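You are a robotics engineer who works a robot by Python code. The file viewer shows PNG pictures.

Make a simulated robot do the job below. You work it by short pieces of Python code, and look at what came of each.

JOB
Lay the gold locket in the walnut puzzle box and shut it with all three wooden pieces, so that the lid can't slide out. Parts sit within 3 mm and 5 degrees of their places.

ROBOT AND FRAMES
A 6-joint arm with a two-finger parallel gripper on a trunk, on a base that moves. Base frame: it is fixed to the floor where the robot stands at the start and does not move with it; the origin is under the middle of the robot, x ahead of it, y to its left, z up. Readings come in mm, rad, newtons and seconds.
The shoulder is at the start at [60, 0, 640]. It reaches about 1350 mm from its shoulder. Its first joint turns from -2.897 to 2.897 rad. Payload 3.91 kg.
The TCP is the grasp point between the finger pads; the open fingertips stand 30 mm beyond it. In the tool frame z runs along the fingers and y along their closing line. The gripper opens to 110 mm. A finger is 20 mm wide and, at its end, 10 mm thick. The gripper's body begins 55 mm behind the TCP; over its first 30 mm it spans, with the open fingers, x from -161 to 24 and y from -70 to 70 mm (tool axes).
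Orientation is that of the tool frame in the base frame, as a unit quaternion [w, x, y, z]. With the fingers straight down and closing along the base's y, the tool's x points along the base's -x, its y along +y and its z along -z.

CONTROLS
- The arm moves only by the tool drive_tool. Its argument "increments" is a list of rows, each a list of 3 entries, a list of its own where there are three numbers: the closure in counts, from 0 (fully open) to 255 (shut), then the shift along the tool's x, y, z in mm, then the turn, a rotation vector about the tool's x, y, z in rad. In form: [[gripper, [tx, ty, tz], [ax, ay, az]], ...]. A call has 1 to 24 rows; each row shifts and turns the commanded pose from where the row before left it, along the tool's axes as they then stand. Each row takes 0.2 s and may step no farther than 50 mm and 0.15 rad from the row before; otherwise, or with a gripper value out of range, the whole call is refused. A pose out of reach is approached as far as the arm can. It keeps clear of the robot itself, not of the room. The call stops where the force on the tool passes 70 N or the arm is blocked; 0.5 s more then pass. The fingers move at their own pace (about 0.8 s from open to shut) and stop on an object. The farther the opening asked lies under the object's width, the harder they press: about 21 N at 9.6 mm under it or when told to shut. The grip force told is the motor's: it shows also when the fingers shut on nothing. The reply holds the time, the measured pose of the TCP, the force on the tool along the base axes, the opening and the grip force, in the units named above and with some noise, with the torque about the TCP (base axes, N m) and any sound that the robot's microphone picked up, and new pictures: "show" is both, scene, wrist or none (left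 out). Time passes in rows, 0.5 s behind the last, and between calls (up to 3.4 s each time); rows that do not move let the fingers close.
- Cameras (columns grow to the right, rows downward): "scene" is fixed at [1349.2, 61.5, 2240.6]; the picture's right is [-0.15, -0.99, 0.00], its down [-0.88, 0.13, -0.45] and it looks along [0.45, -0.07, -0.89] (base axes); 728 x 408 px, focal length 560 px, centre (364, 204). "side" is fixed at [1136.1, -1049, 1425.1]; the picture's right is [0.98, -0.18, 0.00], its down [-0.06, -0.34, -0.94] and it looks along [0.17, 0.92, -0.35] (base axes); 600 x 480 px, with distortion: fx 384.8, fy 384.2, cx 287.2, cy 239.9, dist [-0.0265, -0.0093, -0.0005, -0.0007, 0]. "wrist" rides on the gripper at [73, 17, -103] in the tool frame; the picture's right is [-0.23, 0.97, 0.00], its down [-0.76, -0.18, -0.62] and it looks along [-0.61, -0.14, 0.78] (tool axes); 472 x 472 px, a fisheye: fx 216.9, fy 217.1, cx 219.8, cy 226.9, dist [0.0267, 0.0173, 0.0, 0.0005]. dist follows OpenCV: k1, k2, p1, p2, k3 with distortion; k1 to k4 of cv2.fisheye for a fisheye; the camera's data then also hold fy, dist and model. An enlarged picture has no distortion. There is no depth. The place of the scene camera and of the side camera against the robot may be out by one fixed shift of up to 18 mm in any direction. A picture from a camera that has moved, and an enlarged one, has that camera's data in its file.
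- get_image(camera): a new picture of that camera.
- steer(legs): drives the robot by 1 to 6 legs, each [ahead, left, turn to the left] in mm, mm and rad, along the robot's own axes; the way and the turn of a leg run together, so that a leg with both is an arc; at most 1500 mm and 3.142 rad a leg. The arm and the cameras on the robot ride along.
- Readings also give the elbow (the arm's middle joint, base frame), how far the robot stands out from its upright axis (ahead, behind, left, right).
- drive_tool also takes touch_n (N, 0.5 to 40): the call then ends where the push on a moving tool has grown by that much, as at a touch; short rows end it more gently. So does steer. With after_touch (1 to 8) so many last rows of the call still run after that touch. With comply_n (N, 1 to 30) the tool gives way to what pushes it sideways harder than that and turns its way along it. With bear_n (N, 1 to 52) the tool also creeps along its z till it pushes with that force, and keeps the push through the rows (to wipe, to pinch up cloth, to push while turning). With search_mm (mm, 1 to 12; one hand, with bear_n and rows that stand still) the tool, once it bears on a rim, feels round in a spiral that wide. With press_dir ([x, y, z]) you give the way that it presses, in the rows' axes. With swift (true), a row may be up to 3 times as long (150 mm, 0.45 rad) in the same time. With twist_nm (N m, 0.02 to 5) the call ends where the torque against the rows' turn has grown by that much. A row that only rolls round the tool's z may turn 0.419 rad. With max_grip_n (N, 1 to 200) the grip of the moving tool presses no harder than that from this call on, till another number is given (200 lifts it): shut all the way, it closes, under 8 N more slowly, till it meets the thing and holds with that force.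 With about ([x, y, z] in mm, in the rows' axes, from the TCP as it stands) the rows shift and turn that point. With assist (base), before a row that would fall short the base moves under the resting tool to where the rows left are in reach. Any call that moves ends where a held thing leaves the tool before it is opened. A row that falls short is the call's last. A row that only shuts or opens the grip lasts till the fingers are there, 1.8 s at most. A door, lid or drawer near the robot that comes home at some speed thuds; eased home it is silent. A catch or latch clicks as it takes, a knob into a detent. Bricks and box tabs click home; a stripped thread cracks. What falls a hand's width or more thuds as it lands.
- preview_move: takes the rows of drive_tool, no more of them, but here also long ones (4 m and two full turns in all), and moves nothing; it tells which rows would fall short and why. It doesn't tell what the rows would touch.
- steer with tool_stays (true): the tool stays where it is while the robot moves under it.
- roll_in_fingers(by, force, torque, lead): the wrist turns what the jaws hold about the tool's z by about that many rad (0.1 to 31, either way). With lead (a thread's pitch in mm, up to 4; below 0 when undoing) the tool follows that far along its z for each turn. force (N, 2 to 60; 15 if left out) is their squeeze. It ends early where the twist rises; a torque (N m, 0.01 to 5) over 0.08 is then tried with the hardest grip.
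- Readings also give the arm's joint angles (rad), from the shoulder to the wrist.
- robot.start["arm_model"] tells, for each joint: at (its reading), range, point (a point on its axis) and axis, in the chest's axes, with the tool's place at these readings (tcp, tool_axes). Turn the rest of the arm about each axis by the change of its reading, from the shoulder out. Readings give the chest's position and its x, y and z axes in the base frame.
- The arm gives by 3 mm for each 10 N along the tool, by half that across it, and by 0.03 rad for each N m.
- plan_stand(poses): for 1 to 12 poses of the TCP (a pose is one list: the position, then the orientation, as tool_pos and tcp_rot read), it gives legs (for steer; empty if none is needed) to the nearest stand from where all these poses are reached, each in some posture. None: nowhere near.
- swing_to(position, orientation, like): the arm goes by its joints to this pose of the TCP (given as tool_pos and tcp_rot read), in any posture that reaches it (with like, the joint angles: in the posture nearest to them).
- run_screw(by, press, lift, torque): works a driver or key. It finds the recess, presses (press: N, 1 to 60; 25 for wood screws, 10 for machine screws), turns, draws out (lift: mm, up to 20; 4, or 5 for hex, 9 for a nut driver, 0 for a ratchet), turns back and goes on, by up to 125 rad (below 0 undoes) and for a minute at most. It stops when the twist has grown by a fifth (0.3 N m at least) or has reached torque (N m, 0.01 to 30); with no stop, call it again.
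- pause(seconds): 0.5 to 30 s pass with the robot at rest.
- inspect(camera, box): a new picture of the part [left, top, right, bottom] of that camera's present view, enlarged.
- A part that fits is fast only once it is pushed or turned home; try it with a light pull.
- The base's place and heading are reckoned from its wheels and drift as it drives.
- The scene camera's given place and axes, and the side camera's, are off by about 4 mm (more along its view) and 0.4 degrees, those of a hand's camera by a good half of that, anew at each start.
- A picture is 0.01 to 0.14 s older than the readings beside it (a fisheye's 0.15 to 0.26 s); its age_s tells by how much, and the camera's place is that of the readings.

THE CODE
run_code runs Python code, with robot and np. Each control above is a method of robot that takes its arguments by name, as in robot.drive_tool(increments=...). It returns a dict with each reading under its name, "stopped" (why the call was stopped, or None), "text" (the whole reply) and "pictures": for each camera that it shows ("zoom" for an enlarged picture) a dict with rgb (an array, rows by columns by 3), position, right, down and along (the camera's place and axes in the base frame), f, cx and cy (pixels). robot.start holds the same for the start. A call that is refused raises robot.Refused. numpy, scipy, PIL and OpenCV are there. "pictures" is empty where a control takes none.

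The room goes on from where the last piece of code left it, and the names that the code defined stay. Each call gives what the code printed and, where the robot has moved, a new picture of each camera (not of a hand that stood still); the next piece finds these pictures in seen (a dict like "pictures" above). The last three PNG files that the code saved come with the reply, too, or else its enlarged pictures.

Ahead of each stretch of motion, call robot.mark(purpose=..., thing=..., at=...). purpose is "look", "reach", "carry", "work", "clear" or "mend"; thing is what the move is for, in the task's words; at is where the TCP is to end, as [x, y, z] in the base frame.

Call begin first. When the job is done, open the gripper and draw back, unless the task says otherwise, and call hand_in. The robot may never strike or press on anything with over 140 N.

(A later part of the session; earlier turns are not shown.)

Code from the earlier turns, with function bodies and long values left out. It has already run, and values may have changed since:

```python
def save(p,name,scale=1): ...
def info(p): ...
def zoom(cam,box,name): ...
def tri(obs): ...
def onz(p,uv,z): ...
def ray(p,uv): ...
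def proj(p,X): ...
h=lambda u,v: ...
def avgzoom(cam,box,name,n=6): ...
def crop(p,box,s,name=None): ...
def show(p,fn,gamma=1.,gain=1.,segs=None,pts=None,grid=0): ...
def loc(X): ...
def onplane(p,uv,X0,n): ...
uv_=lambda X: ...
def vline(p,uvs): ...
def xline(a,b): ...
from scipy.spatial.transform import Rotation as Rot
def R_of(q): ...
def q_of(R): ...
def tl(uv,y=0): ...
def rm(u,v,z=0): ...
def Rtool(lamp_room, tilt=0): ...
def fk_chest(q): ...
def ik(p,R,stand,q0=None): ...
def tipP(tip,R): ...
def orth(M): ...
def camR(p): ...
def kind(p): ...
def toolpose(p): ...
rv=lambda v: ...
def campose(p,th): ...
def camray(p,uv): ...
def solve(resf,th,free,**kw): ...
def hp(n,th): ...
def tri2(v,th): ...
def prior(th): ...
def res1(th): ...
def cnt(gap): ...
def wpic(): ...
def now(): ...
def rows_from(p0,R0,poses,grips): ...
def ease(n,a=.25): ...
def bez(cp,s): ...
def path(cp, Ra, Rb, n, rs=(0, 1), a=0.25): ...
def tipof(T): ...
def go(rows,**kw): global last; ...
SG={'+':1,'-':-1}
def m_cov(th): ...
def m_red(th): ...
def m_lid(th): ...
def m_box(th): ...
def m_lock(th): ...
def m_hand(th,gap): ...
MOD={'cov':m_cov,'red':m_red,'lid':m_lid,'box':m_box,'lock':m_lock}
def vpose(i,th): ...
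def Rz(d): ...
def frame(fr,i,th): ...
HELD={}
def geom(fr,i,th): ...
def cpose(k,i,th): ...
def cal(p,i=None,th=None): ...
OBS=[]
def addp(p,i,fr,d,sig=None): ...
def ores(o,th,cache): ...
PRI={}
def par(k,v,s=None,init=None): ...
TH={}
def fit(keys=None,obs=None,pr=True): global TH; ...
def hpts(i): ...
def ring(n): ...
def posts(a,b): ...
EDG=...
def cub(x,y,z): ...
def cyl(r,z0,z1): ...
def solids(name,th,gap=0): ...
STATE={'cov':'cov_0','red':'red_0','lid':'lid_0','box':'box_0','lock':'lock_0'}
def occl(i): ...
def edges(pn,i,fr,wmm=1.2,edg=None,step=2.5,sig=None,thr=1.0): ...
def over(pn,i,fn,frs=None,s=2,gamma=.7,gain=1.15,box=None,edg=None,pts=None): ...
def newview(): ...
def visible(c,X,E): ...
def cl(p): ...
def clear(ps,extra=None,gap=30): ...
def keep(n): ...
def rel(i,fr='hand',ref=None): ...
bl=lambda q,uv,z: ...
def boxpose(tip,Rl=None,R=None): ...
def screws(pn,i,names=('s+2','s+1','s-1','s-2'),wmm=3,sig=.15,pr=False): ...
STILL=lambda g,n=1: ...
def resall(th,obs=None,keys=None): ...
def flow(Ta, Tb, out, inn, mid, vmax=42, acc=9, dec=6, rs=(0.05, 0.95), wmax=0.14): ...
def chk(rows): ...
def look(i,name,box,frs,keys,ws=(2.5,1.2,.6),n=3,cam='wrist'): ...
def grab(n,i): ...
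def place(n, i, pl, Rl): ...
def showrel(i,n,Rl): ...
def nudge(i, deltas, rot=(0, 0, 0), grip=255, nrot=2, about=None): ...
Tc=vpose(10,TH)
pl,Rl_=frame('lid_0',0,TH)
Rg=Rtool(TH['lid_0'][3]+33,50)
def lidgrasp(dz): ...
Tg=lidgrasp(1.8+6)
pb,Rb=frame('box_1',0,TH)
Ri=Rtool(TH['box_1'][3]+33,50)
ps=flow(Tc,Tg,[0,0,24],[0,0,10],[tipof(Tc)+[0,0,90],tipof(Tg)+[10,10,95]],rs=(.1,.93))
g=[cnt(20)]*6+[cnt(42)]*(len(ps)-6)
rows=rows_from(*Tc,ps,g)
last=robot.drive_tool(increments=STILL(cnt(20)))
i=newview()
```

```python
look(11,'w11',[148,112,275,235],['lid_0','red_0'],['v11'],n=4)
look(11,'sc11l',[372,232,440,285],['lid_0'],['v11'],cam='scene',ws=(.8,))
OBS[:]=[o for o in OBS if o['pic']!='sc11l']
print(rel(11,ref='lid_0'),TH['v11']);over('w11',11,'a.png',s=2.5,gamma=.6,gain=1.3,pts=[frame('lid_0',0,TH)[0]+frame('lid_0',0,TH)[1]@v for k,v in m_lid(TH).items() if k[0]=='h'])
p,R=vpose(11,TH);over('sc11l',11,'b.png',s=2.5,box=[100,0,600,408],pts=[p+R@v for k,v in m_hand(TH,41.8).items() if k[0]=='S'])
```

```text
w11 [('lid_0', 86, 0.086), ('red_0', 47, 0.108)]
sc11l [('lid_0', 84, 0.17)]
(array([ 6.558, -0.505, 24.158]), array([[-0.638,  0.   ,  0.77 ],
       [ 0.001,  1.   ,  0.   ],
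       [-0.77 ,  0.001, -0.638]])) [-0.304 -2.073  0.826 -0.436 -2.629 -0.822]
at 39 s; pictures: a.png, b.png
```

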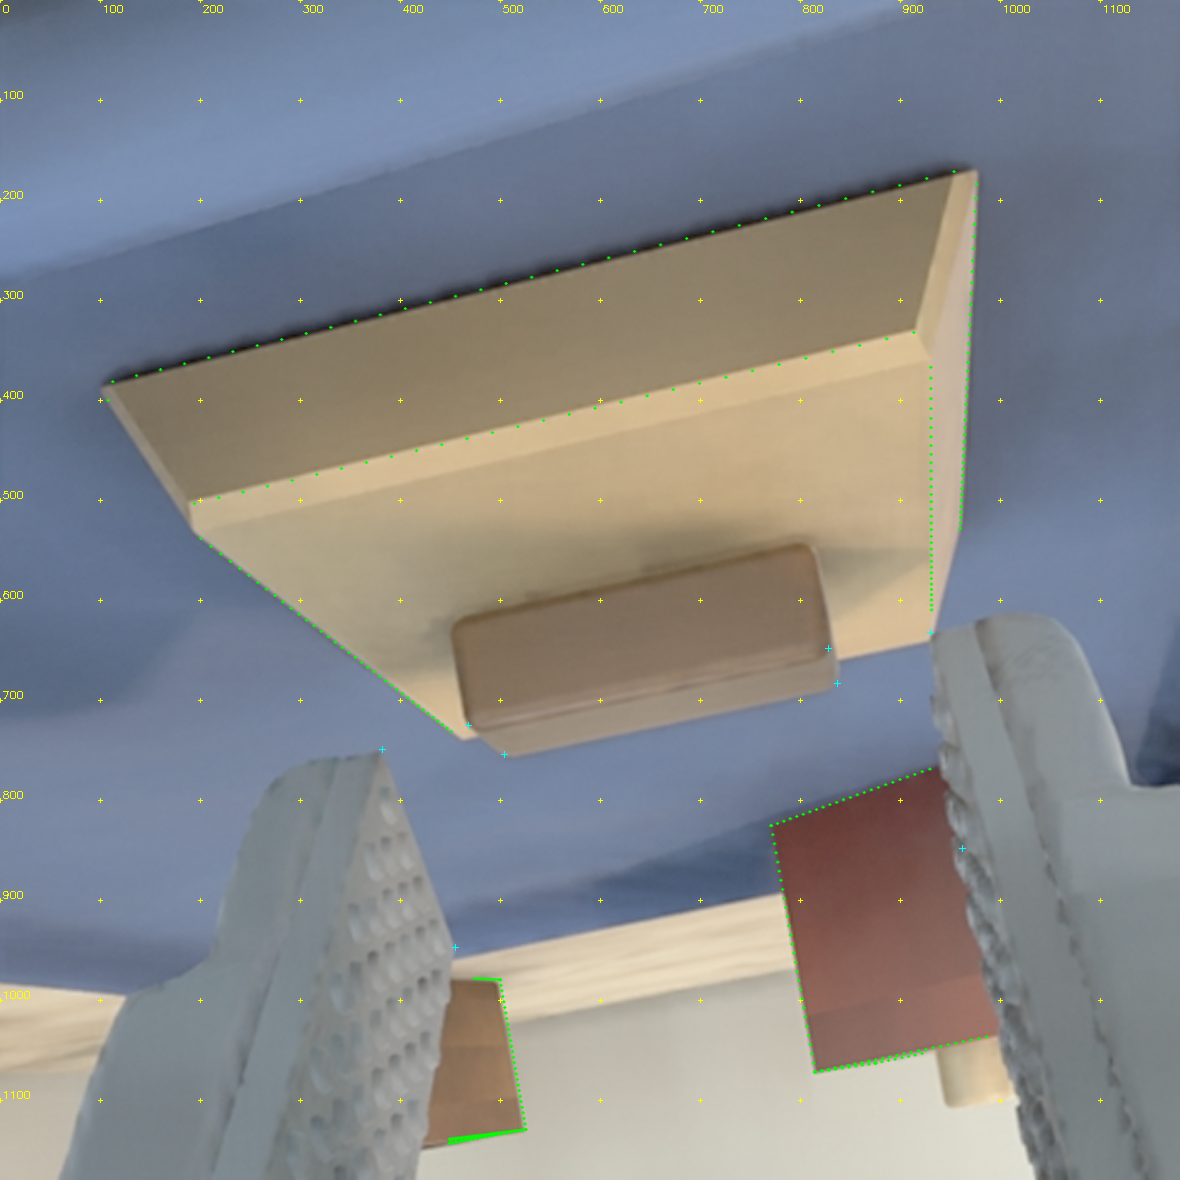

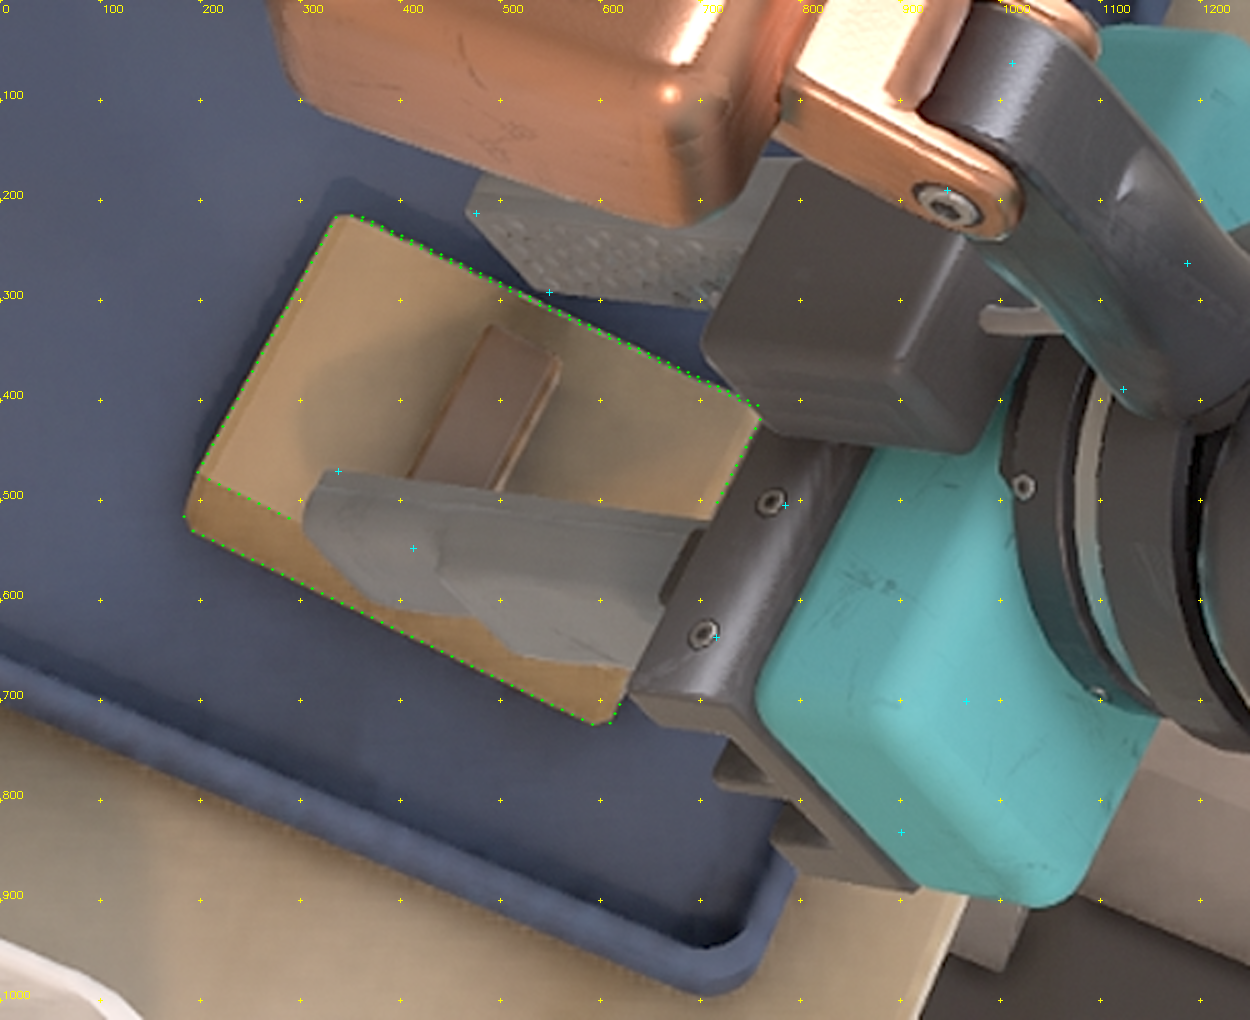

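```python
par('lid_e',[1.0,.8],.6)
def m_lid(th):
    a,b0,b1,t,c,e=th['lid_d'];hx,hy,hz,h0=th['lid_h'];es,eb=th['lid_e'];o={}
    for i in SG:
        for j in SG:
            x,y=SG[i],SG[j];sl=(b0-b1)/t
            o['t'+i+j]=[x*(a-c),y*b1,t];o['b'+i+j]=[x*(a-c),y*b0,0];o['e'+i+j]=[x*a,y*(b1+sl*e-es),t-e];o['f'+i+j]=[x*a,y*(b0-sl*eb-es),eb];o['h'+i+j]=[h0+x*hx,y*hy,t+hz]
    return o
MOD['lid']=m_lid;EDG['lid']=EDG['lid'][:8]+[('t++','t+-'),('t-+','t--')]
addp(keep('w11'),11,'lid_0',{'e-+':(916,330),'e--':(191,502),'t-+':(930,359),'t--':(194,532),'f-+':(954,175),'f--':(112,387),'b-+':(978,171),'b--':(101,388),'t+-':(463,740)})
addp(keep('sc11l'),11,'hand',{'S+2':(704,634),'S+1':(771,502)},.15);addp('sc11lk',11,'hand',{'p-+':(328,469),'p--':(465,211),'p+-':(538,291)},.3)
addp('w11k',11,'hand',{'p++':(931,634),'p+-':(381,750),'p--':(454,948)})
OBS[:]=[o for o in OBS if not(o['fr']=='lid_0' and o['b'] is not None)]
fit(pr=False)
for pn,i in[('sc_lid',0),('sd_lid',0),('w2l',-2),('w3l',3),('w7l',7),('w11',11),('sc11l',11)]: edges(pn,i,'lid_0',.5,step=4)
edges('w11',11,'red_0',1.,step=4,sig=.5)
fit(pr=False)
for k in('w','fs','lid_d','lid_e','lid_0','box_2','v11'):print(k,TH[k])
print([(o['pic'],o['fr'],float(np.sqrt(np.mean(ores(o,TH,{})**2)).round(2))) for o in OBS if o['i']==11 or o['fr']=='lid_0'])
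print(rel(11,ref='lid_0'));over('w11',11,'a.png',s=2.5,gamma=.6,gain=1.3)
```

```text
w [-0.489 -0.879  6.987 -1.451  0.479 -1.229]
fs [-0.143  0.023  6.136]
lid_d [33.259 26.928 22.478  9.862  2.068  1.016]
lid_e [1.135 0.835]
lid_0 [1904.221  -96.107  804.44    54.325]
box_2 [2215.637   95.859  799.966  -22.521]
v11 [ 0.435 -0.807  0.58  -1.417 -4.118 -1.656]
[('sc_lid', 'lid_0', 0.24), ('sd_lid', 'lid_0', 0.5), ('W2l', 'lid_0', 0.08), ('w3lX', 'lid_0', 0.2), ('sd_lid', 'lid_0', 0.29), ('sc11', 'box_2', 0.07), ('sc11', 'cov_1', 0.05), ('w11k', 'lid_0', 0.09), ('sc11lk', 'hand', 0.13), ('sc11lk', 'hand', 0.23), ('w11k', 'hand', 0.07), ('sc_lid', 'lid_0', 0.14), ('sd_lid', 'lid_0', 0.07), ('w2l', 'lid_0', 0.03), ('w3l', 'lid_0', 0.04), ('w7l', 'lid_0', 0.03), ('w11', 'lid_0', 0.04), ('sc11l', 'lid_0', 0.23), ('w11', 'red_0', 0.18)]
(array([ 7.931, -0.49 , 24.181]), array([[-0.639,  0.001,  0.769],
       [-0.   ,  1.   , -0.001],
       [-0.769, -0.001, -0.639]]))
at 39 s; pictures: a.png
```

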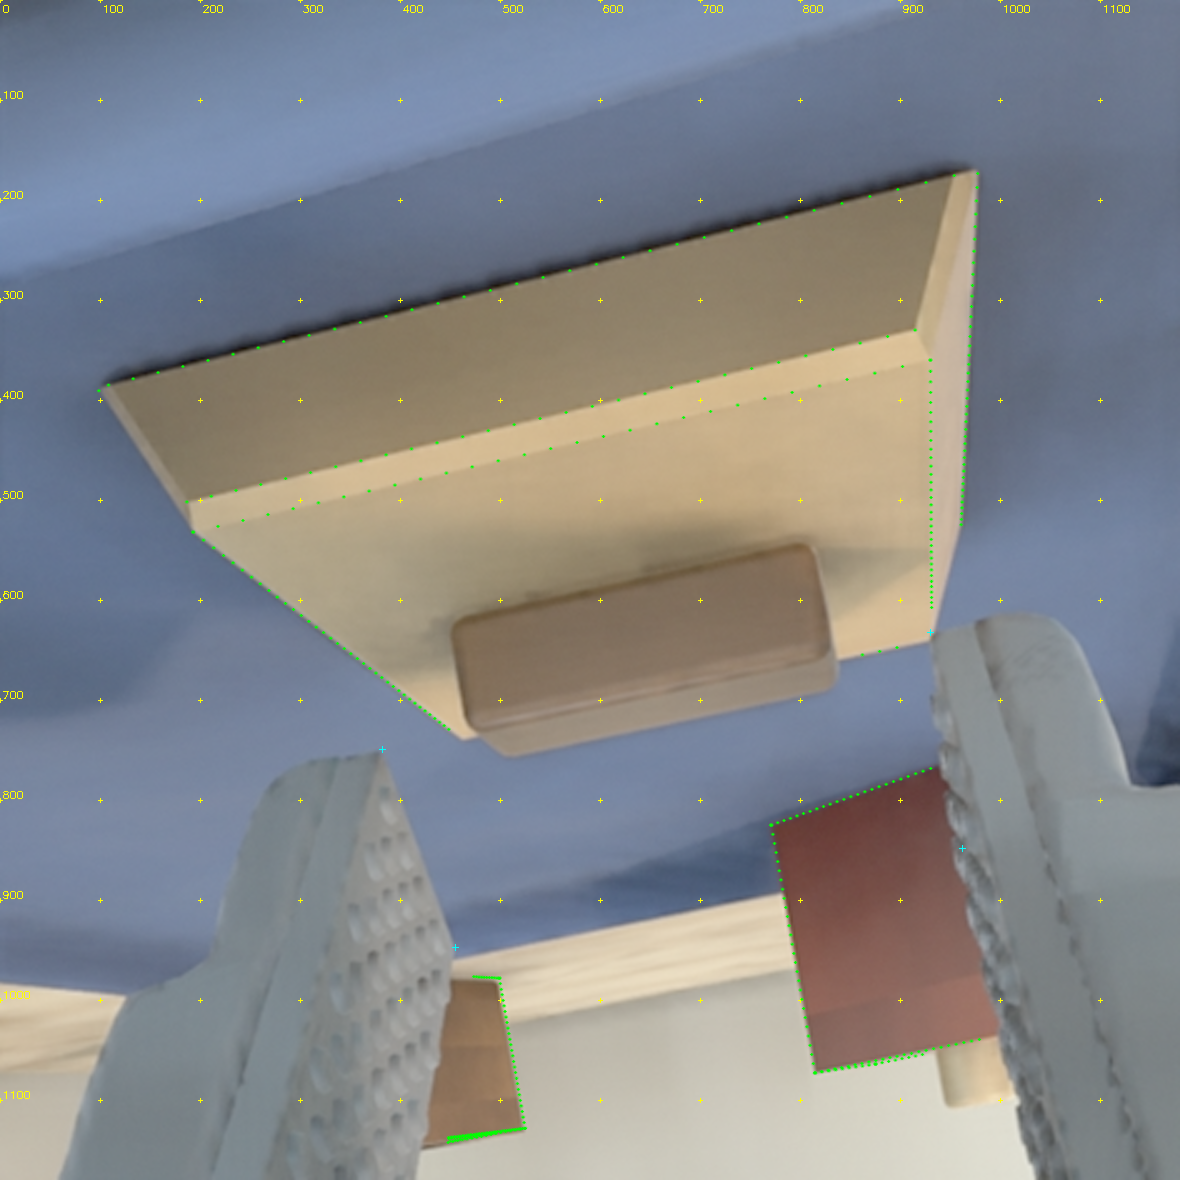

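```python
Tc=vpose(11,TH);pl,Rl_=frame('lid_0',0,TH)
ps=[(Tc[0]+Rl_@np.array([-1.1,.4,-4.6])*f,Tc[1]) for f in(.6,1)]
T=go(rows_from(*Tc,ps,[cnt(38),cnt(35)])+STILL(cnt(35))+STILL(255),max_grip_n=16);i=newview()
grab('lid',i)
look(i,'w12',[148,112,275,235],['lid_h'],['lid_h'],n=4)
edges('w12',i,'red_0',2.,step=4,sig=.5)
avgzoom('scene',[372,232,440,285],'sc12',3);screws('sc12',i,('S+2','S+1'),pr=True);fit(['v12','lid_h'],[o for o in OBS if o['i']==i],pr=False)
edges('sc12',i,'lid_h',1.);fit(['v12','lid_h'],[o for o in OBS if o['i']==i])
p,R=frame('lid_h',i,TH);pt,Rt=vpose(i,TH);print('low corner in lid frame',R.T@(pt+Rt@[10,0,30]-p),'lid moved',Rl_.T@(p-pl),Rot.from_matrix(Rl_.T@R).as_rotvec())
over('w12',i,'a.png',s=2,gamma=.6,gain=1.3)
```

```text
t: 40.7
tool_pos: [1894.9, -110.1, 843.2]
tcp_rot: [0.376, -0.413, 0.806, 0.194]
contact_force: [-0.3, 0.2, 0.0]
mean force: [-0.1, 0.08, 0.04]
torque: [0.0, 0.02, -0.01]
finger_gap: 27.2
gripper_force: 14.0
joint angles: [0.094, -0.211, 0.0, 2.347, 1.122, 0.778, -1.719]
elbow: [1314.7, -228.3, 1230.3]
joints allow a turn about the tool's z of: [4.712, -1.222]
robot x, y, heading: [1330.4, -237.0, 0.077]
stands out: [625.0, 305.0, 305.0, 305.0]
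chest position: [1395.0, -231.2, 638.7]
chest axes: [[0.9969, 0.0792, -0.0019], [-0.0792, 0.9969, 0.0], [0.0019, 0.0001, 1.0]]
tip [1908.786  -90.321  821.74 ]
in hand if unmoved [18.621  0.336 36.808]
Traceback (most recent call last):
  File "code30", line 22, in look
    for fr in frs: edges(name,i,fr,w,step=3)
                   ~~~~~^^^^^^^^^^^^^^^^^^^^
  File "code20", line 40, in edges
    p=cal(pn,i);k=kind(Z[pn]);c=p['position'];o,R=frame(fr,i,TH);g=geom(fr,i,TH);E=occl(i)
                                                                   ~~~~^^^^^^^^^
  File "code18", line 48, in geom
    def geom(fr,i,th): return m_hand(th,VIEW[i][1]) if fr=='hand' else MOD[fr.split('_')[0]](th)
                                                                       ~~~~~~~~~~~~~~~~~~~~~^^^^
  File "code38", line 4, in m_lid
    a,b0,b1,t,c,e=th['lid_d'];hx,hy,hz,h0=th['lid_h'];es,eb=th['lid_e'];o={}
                              ^^^^^^^^^^^
ValueError: too many values to unpack (expected 4)
at 41 s; pictures: scene, wrist, side, 185_zoom.png, 186_zoom.png, 187_zoom.png
```

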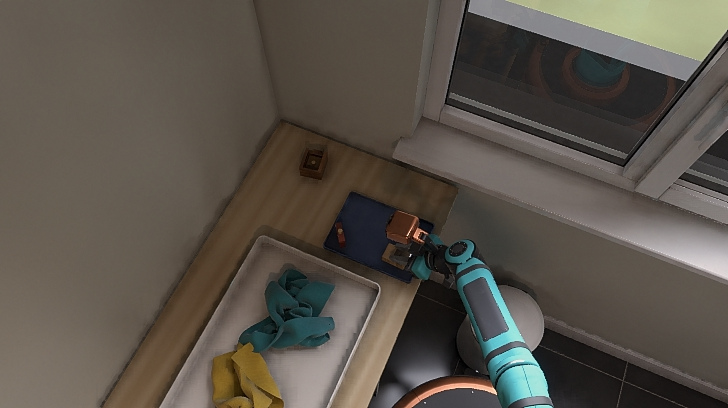

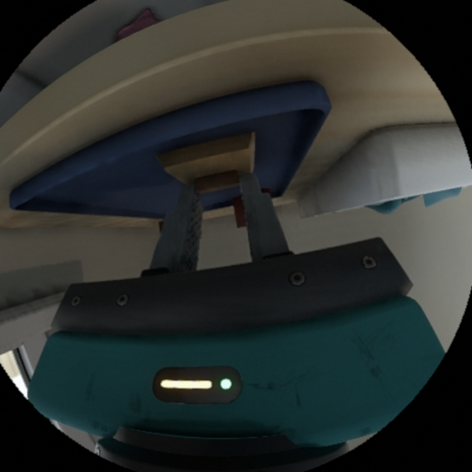

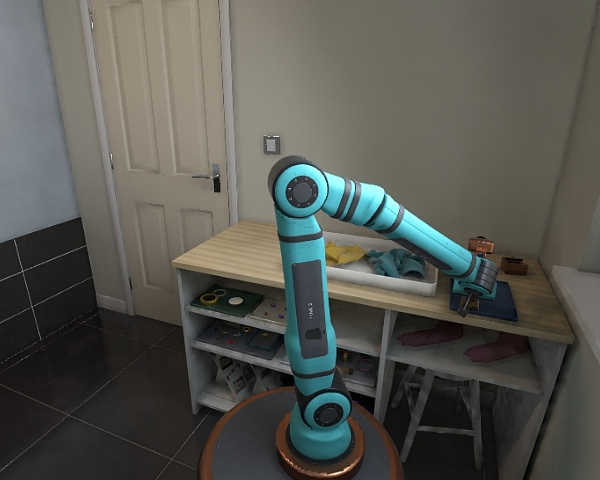

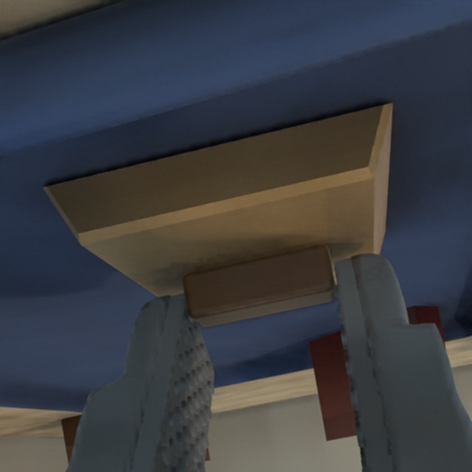

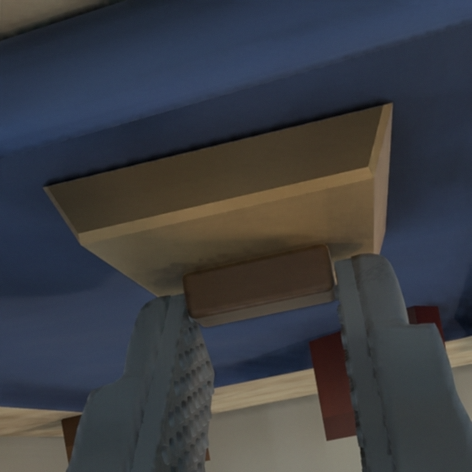

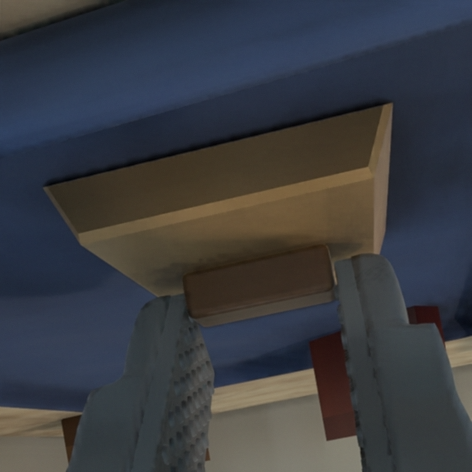

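```python
TH['lid_g']=TH['lid_h'];PRI['lid_g']=PRI['lid_h'];HELD['lid_g']=HELD.pop('lid_h');STATE['lid']='lid_g'
par('lid_h',[5,13,9,0],2,[5.58,13.62,8.09,-.22]);i=12
look(i,'w12',[148,112,275,235],['lid_g'],['lid_g'],n=4,ws=(1.5,.8,.5))
edges('w12',i,'red_0',2.,step=4,sig=.5)
avgzoom('scene',[372,232,440,285],'sc12',3);screws('sc12',i,('S+2','S+1'),pr=True);fit(['v12','lid_g'],[o for o in OBS if o['i']==i],pr=False)
edges('sc12',i,'lid_g',1.);fit(['v12','lid_g'],[o for o in OBS if o['i']==i])
p,R=frame('lid_g',i,TH);pt,Rt=vpose(i,TH);print('low corner in lid frame',R.T@(pt+Rt@[10,0,30]-p),'lid moved',Rl_.T@(p-pl),Rot.from_matrix(Rl_.T@R).as_rotvec())
over('w12',i,'a.png',s=2,gamma=.6,gain=1.3);over('sc12',i,'b.png',s=2,box=[100,0,600,408])
Tc=vpose(12,TH);Tg=place('lid',12,[74,0,37],np.eye(3));print(np.degrees(Rot.from_matrix(Tg[1]@Tc[1].T).as_rotvec()))
LH=np.array([TH['lid_g'][:3]+HELD['lid_g']@v for k,v in m_lid(TH).items()])
ps=flow(Tc,Tg,[0,0,15],[0,0,14],[tipof(Tc)+[0,0,120],tipof(Tg)+rm(-10,-50,110),tipof(Tg)+[0,0,55]],rs=(.12,.85));clear(ps,LH,27)
rows=rows_from(*Tc,ps,[255]*len(ps));chk(rows)
```

```text
w12 [('lid_g', 86, 0.024)]
S+2 [-0.004  0.137] 51.43012124332368
S+1 [-0.173  0.179] 58.232434160235684
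v12 [-0.22  0.51  0.56  3.93 -1.27  0.65] +- [0.2  0.1  0.35 1.69 1.37 0.96]
lid_g [19.39 -0.06 37.16  1.76 -1.81  0.44] +- [0.14 0.04 0.17 2.42 3.57 1.81]
cost 23.209606806133106 228
[('w12', 'lid_g', 0.07), ('w12', 'red_0', 0.08), ('sc12', 'hand', 0.06), ('sc12', 'lid_g', 0.22)]
low corner in lid frame [ 0.568  0.038 11.797] lid moved [ 0.21   0.144 -0.192] [ 0.003 -0.006  0.001]
[ -0.116   0.332 -76.909]
lamp window wall 23 back wall 130 sill 171 counter 177 red 171 whitetray 140 box 167
cam window wall 191 back wall 161 sill 195 counter 39 red 89 whitetray 117 box 38
body window wall 81 back wall 118 sill 111 counter 61 red 107 whitetray 71 box 51
wrist window wall 156 back wall 135 sill 162 counter 108 red 136 whitetray 160 box 116
fing window wall 34 back wall 144 sill 88 counter 20 red 70 whitetray 81 box 26
held window wall 14 back wall 137 sill 82 counter 8 red 47 whitetray 79 box 0
21 rows [ 5. 13. 21. 29. 37. 34. 27. 27. 28. 28. 28. 29. 29. 31. 38. 31. 25. 20. 14.  9.  3.] 0.134
at 41 s; pictures: a.png, b.png
```

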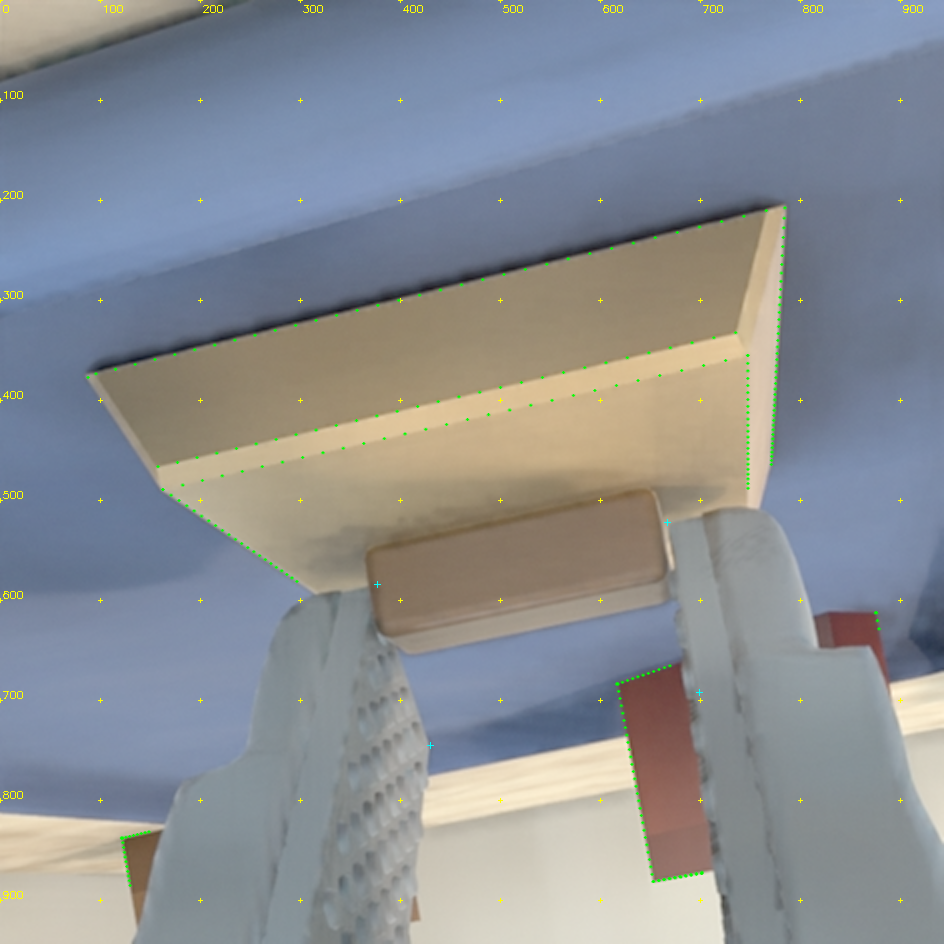

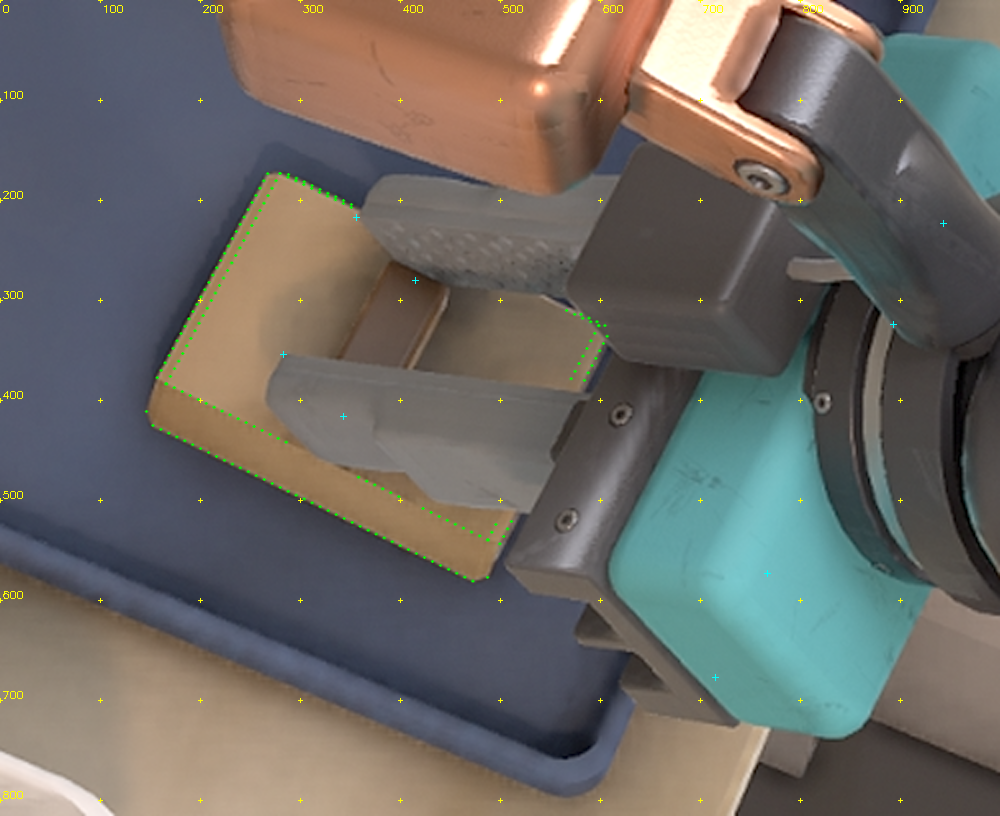

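```python
pv=robot.preview_move(increments=rows)['text'];print(pv);assert 'every row' in pv
robot.mark(purpose='carry',thing='sliding lid (wooden piece)',at=[float(x) for x in Tg[0]])
T=go(rows+STILL(255,2));i=newview()
avgzoom('wrist',[90,20,290,235],'w13',4);avgzoom('side',[492,232,556,284],'sd13',4);avgzoom('scene',[290,118,360,184],'sc13',3)
over('w13',i,'a.png',s=2.5,gamma=.6,gain=1.3);over('sd13',i,'b.png',s=2);over('sc13',i,'c.png',s=2,box=[100,0,600,408])
```

```text
every row is in reach
t: 46.3
tool_pos: [2268.1, 74.3, 876.0]
tcp_rot: [0.414, 0.179, 0.889, -0.081]
contact_force: [0.5, -0.6, -0.7]
mean force: [0.0, 0.21, -0.27]
torque: [0.0, 0.0, 0.0]
finger_gap: 27.2
gripper_force: 13.9
joint angles: [-0.386, 0.417, 0.0, 1.513, -0.941, 0.798, 1.408]
elbow: [1645.6, -104.5, 1162.4]
joints allow a turn about the tool's z of: [1.571, -4.363]
robot x, y, heading: [1330.4, -237.0, 0.077]
stands out: [1014.0, 305.0, 377.0, 305.0]
chest position: [1395.7, -229.8, 639.5]
chest axes: [[0.9968, 0.0792, -0.0047], [-0.0792, 0.9969, -0.0014], [0.0046, 0.0018, 1.0]]
tip [2288.954   64.744  855.623]
at 46 s; pictures: scene, wrist, side, a.png, b.png, c.png
```

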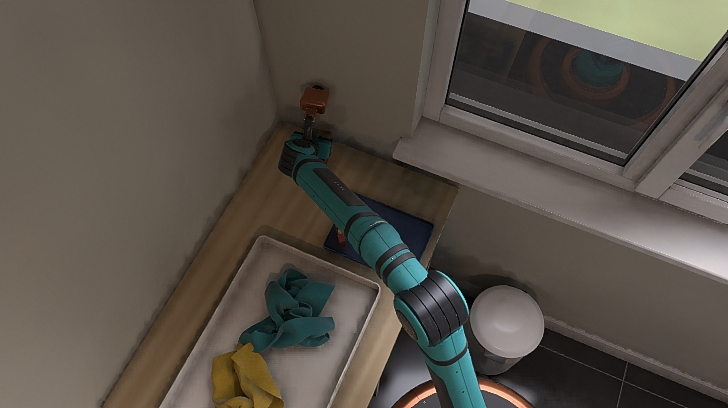

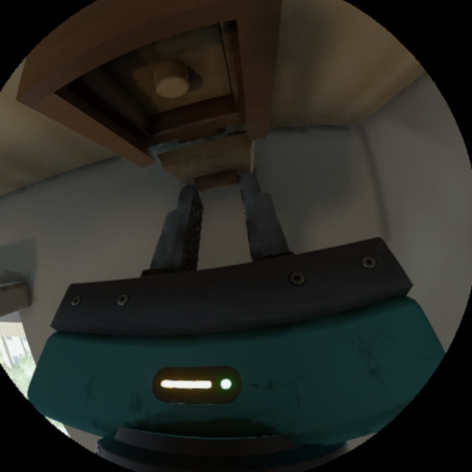

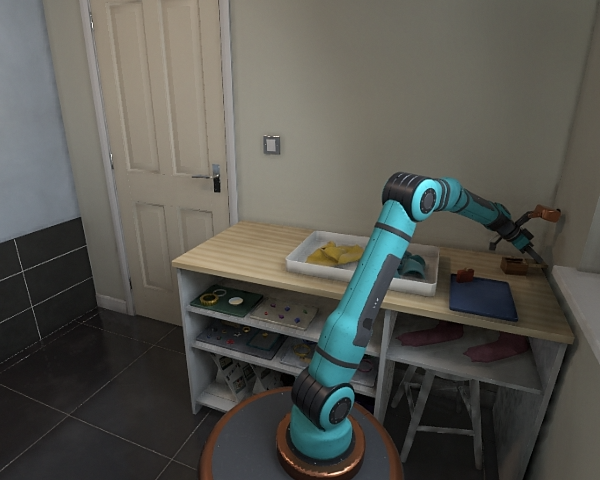

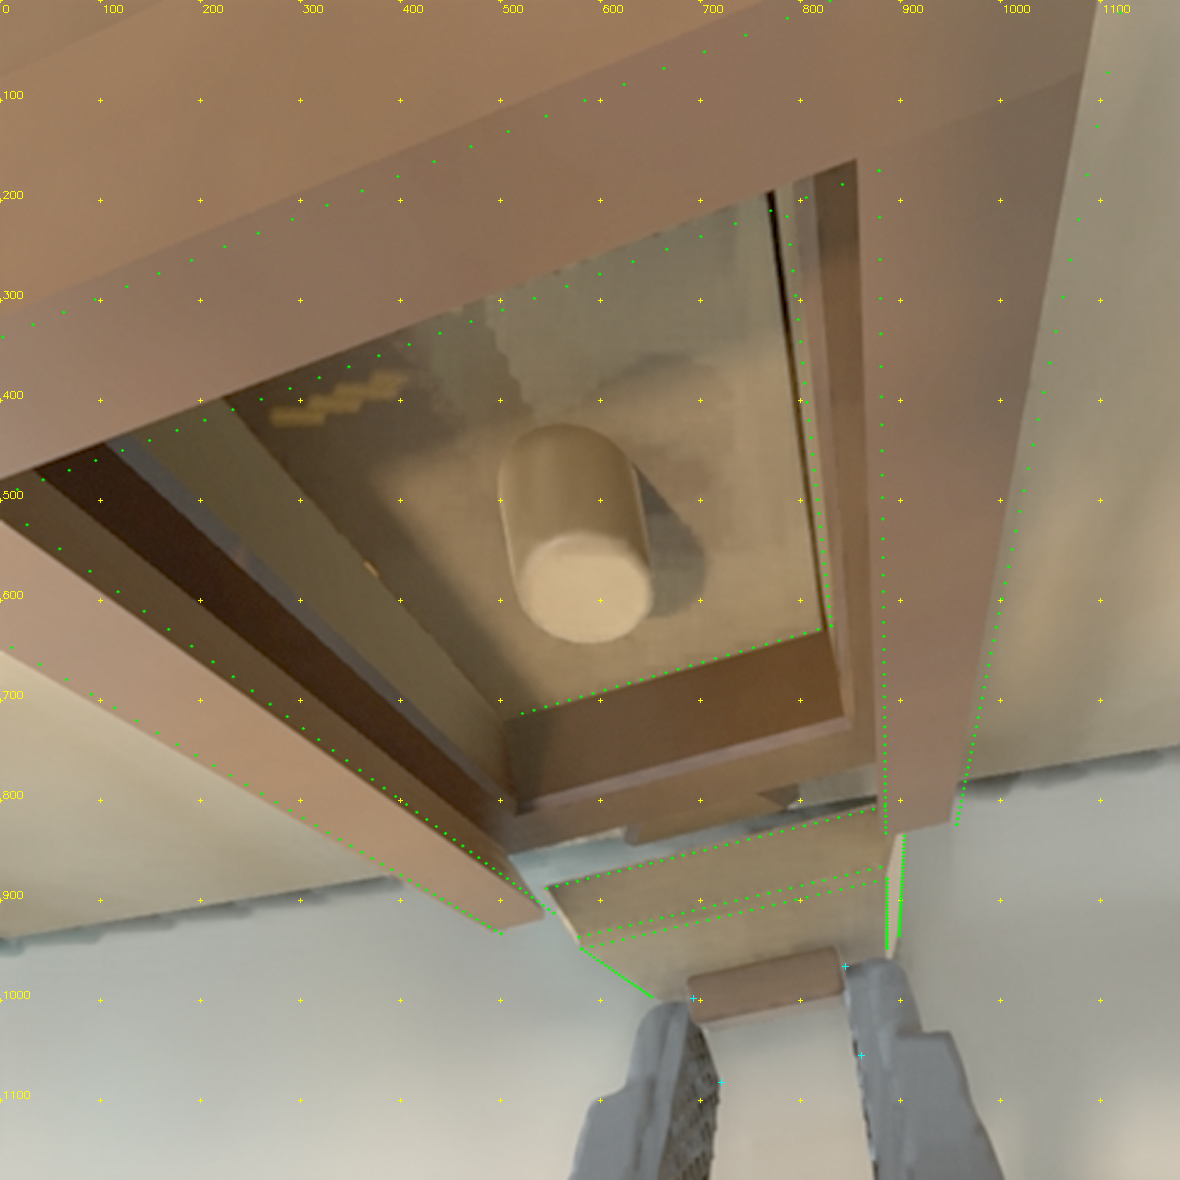

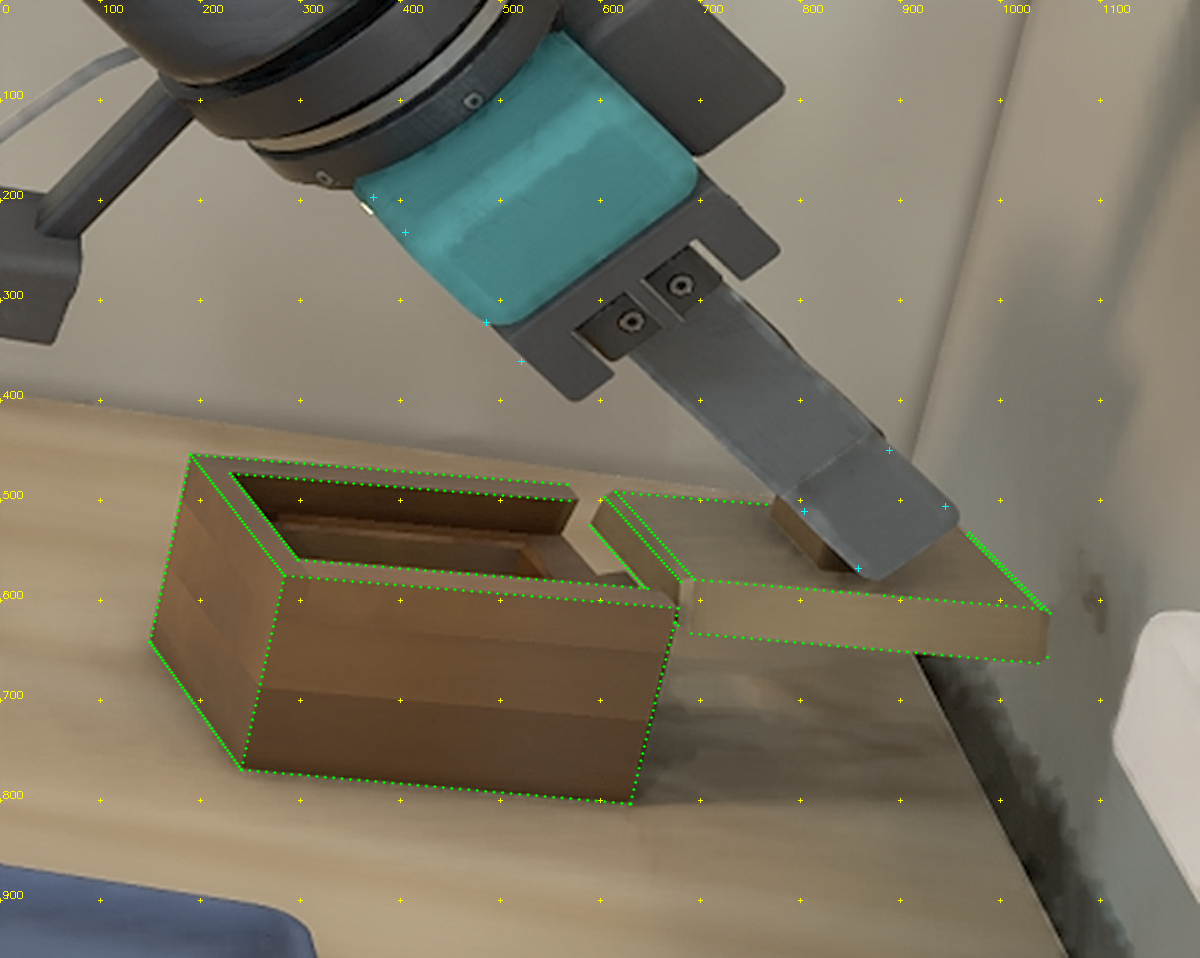

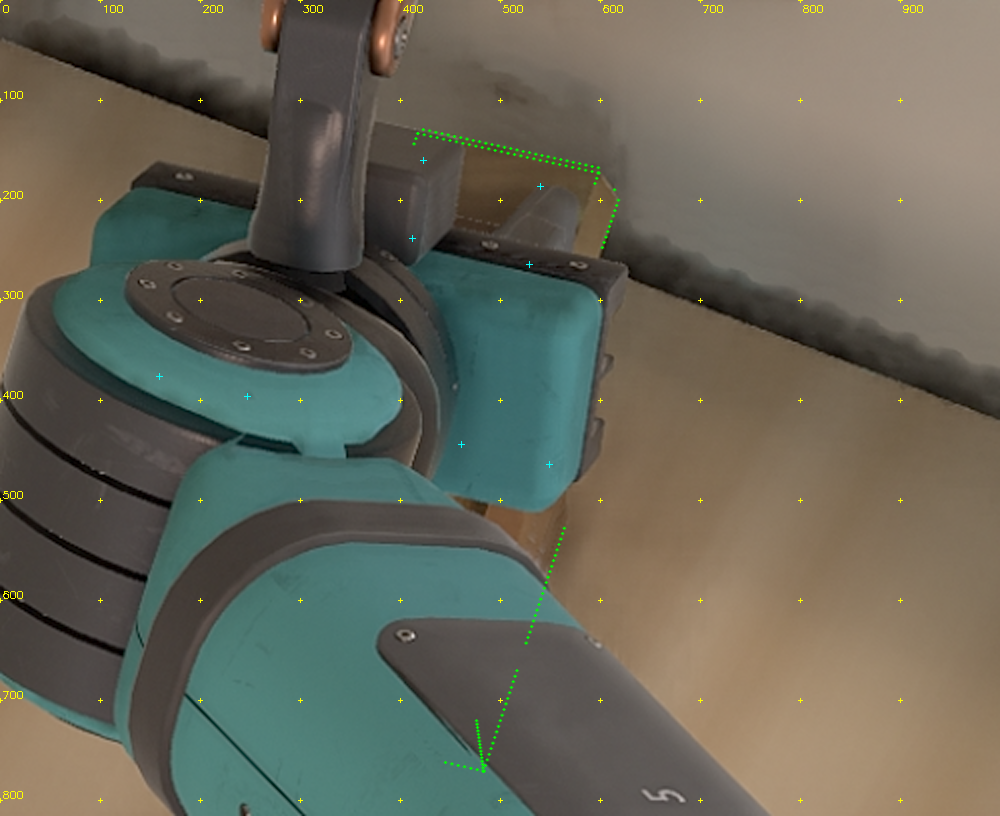

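```python
i=13
addp(keep('sc13'),13,'hand',{'S+2':(184,176.5),'S-1':(490,245),'S-2':(578.5,265)},.2)
K=['v13','lid_g'];OI=lambda i:[o for o in OBS if o['i']==i]
for w in(2,1,.5):
    edges('w13',i,'box_2',w,step=3);edges('sd13',i,'lid_g',min(w,1),step=3);fit(K,OI(13)+OI(12),pr=False)
avgzoom('wrist',[135,105,280,205],'w13b',6)
for w in(.8,.5):
    edges('w13b',i,'lid_g',w,step=3);edges('w13b',i,'box_2',w,step=3);edges('sd13',i,'box_2',w,step=4);fit(K,OI(13)+OI(12),pr=False)
showrel(i,'lid',np.eye(3));fit(pr=False);showrel(i,'lid',np.eye(3));print(TH['lid_g'],TH['v13'],TH['box_d'],TH['box_i'])
print([(o['pic'],o['fr'],float(np.sqrt(np.mean(ores(o,TH,{})**2)).round(2))) for o in OI(13)])
TEN=[('g+','d0+'),('g-','d0-'),('d1+','d1-')]
over('w13b',i,'a.png',s=3,box=[0,80,472,400],gamma=.6,gain=1.3,edg=TEN)
```

```text
lid in box frame [72.766  0.604 35.974] rot err mrad [ 7.747  9.345 -3.171]
lid in box frame [72.548  0.621 35.925] rot err mrad [ 6.924 11.474 -2.922]
[19.775 -0.041 37.18   0.977  6.748 -0.184] [ 0.387  0.405 -0.057  4.039 -0.726 -0.996] [35.98  31.908 43.236 10.298] [-30.885  22.712  25.7    20.5    18.072  21.5    17.5     6.72    7.937  12.069  27.   ]
[('sc13k', 'hand', 0.15), ('w13', 'box_2', 0.06), ('sd13', 'lid_g', 0.2), ('w13b', 'lid_g', 0.14), ('w13b', 'box_2', 0.05), ('sd13', 'box_2', 0.14)]
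at 46 s; pictures: a.png
```

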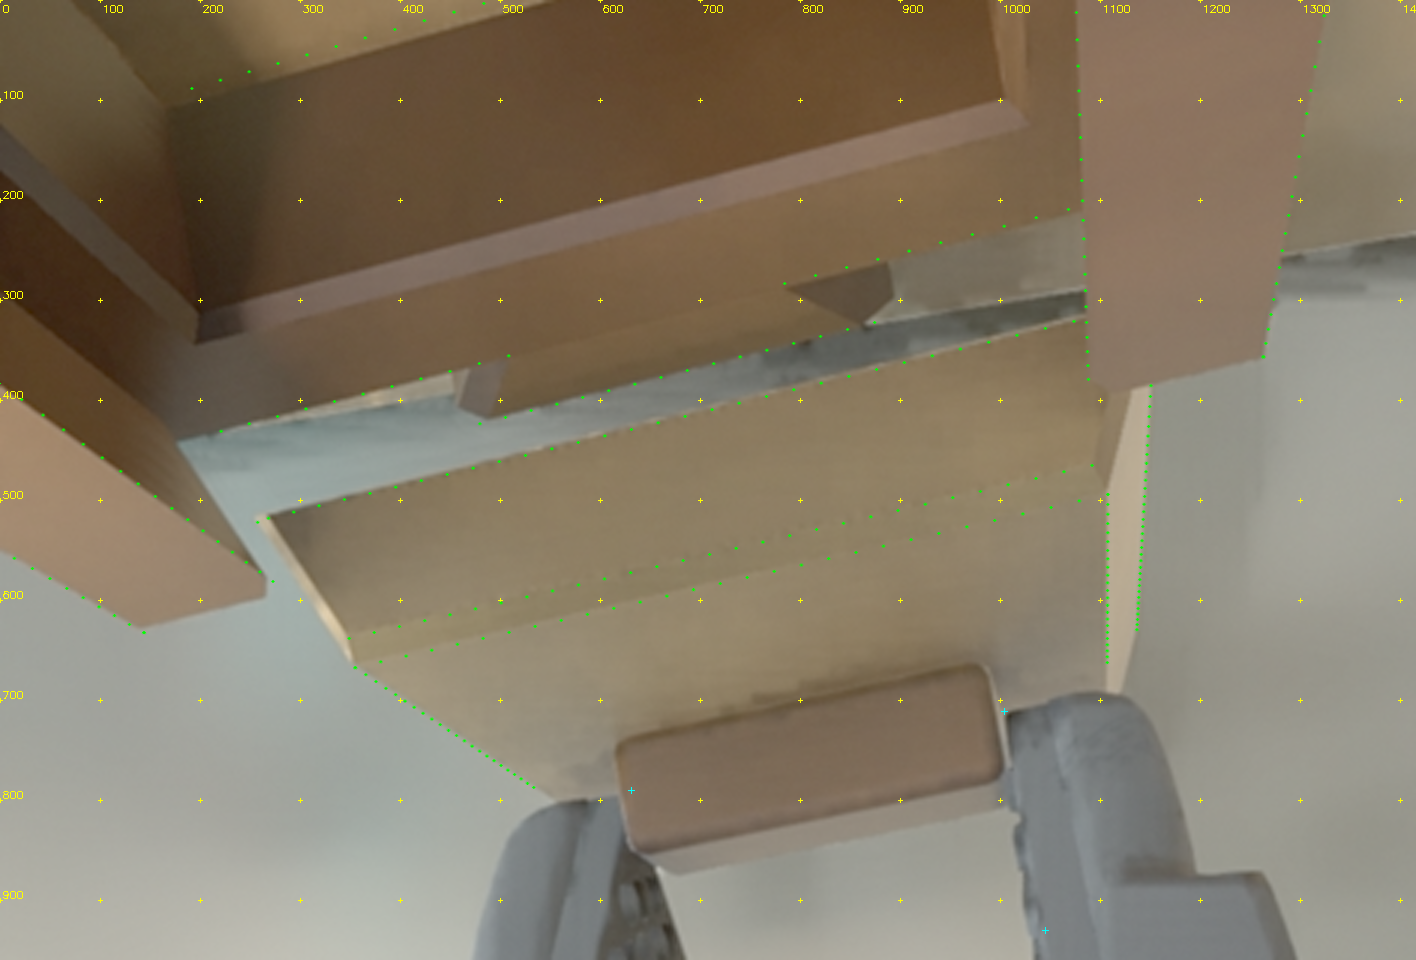

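```python
def regrab(n,new,s=(.4,.2,.4,5,15,5)):
    old=STATE[n];HELD[new]=HELD[old];par(new,TH[old].copy(),s);STATE[n]=new;return old
regrab('lid','lid_g2')
for o in OI(13):
    if o['fr']=='lid_g':o['fr']='lid_g2'
fit(['v13','lid_g2'],OI(13),pr=False);edges('w13b',13,'lid_g2',.4,step=3);edges('sd13',13,'lid_g2',.7,step=3);fit(['v13','lid_g2'],OI(13));showrel(13,'lid',np.eye(3))
p,R=rel(13,'lid_g2');d=np.array([70.8,0,33.25])-p;e=-1000*Rot.from_matrix(R).as_rotvec()*.7;print(d,e)
T=go(nudge(13,[d*.6,d],e,about='lid')+STILL(255,2),touch_n=3);i=newview()
def lidlook(i,wbox=[90,20,290,235],wb2=[135,105,280,205],keys=None,ws=(2,1,.5)):
    K=['v%d'%i]+(keys or [])
    avgzoom('wrist',wbox,'w%d'%i,4);avgzoom('wrist',wb2,'w%db'%i,5);avgzoom('side',[492,232,556,284],'sd%d'%i,4)
    for w in ws:
        edges('w%d'%i,i,STATE['box'],w,step=3);edges('w%db'%i,i,STATE['box'],w,EDG['box']+TEN,step=3);edges('sd%d'%i,i,STATE['box'],w,step=4)
        if w<1.5: edges('sd%d'%i,i,STATE['lid'],w,step=3);edges('w%db'%i,i,STATE['lid'],.5,step=3)
        fit(K,OI(i),pr=False)
    showrel(i,'lid',np.eye(3));print([(o['pic'],o['fr'],float(np.median(np.abs(ores(o,TH,{}))).round(2))) for o in OI(i)])
lidlook(i);over('w%db'%i,i,'a.png',s=2.5,box=[0,80,472,400],gamma=.6,gain=1.3,edg=TEN);over('sd%d'%i,i,'b.png',s=2.5,box=[50,180,560,430])
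```

```text
v13 [ 0.42  0.4   0.08  3.31 -3.07 -0.67] +- [0.07 0.07 0.06 1.15 1.1  1.15]
lid_g2 [20.03 -0.02 37.25 -0.32 10.15  0.99] +- [0.09 0.04 0.12 2.03 2.25 2.23]
cost 35.97532403591378 512
[('sc13k', 'hand', 0.15), ('w13', 'box_2', 0.05), ('w13b', 'box_2', 0.05), ('sd13', 'box_2', 0.14), ('w13b', 'lid_g2', 0.06), ('sd13', 'lid_g2', 0.17)]
lid in box frame [72.56   0.665 35.861] rot err mrad [ 5.856 12.434 -1.407]
[-1.76  -0.665 -2.611] [-4.099 -8.704  0.985]
t: 47.2
tool_pos: [2266.7, 74.1, 872.9]
tcp_rot: [0.418, 0.178, 0.887, -0.086]
contact_force: [-0.3, 0.0, 0.1]
mean force: [-0.25, 0.01, -0.47]
torque: [0.02, 0.02, 0.01]
finger_gap: 27.2
gripper_force: 14.3
joint angles: [-0.389, 0.417, 0.0, 1.522, -0.963, 0.799, 1.426]
elbow: [1643.4, -106.7, 1164.8]
joints allow a turn about the tool's z of: [1.571, -4.363]
robot x, y, heading: [1330.4, -237.0, 0.077]
stands out: [1011.0, 305.0, 379.0, 305.0]
chest position: [1395.7, -229.8, 639.5]
chest axes: [[0.9968, 0.0792, -0.0047], [-0.0792, 0.9969, -0.0015], [0.0046, 0.0018, 1.0]]
tip [2289.097   65.551  854.118]
lid in box frame [71.171 -0.826 33.5  ] rot err mrad [-6.923  4.018 -1.355]
[('w14', 'box_2', 0.04), ('w14b', 'box_2', 0.06), ('sd14', 'box_2', 0.09), ('sd14', 'lid_g2', 0.12), ('w14b', 'lid_g2', 0.04)]
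at 47 s; pictures: scene, wrist, side, a.png, b.png
```

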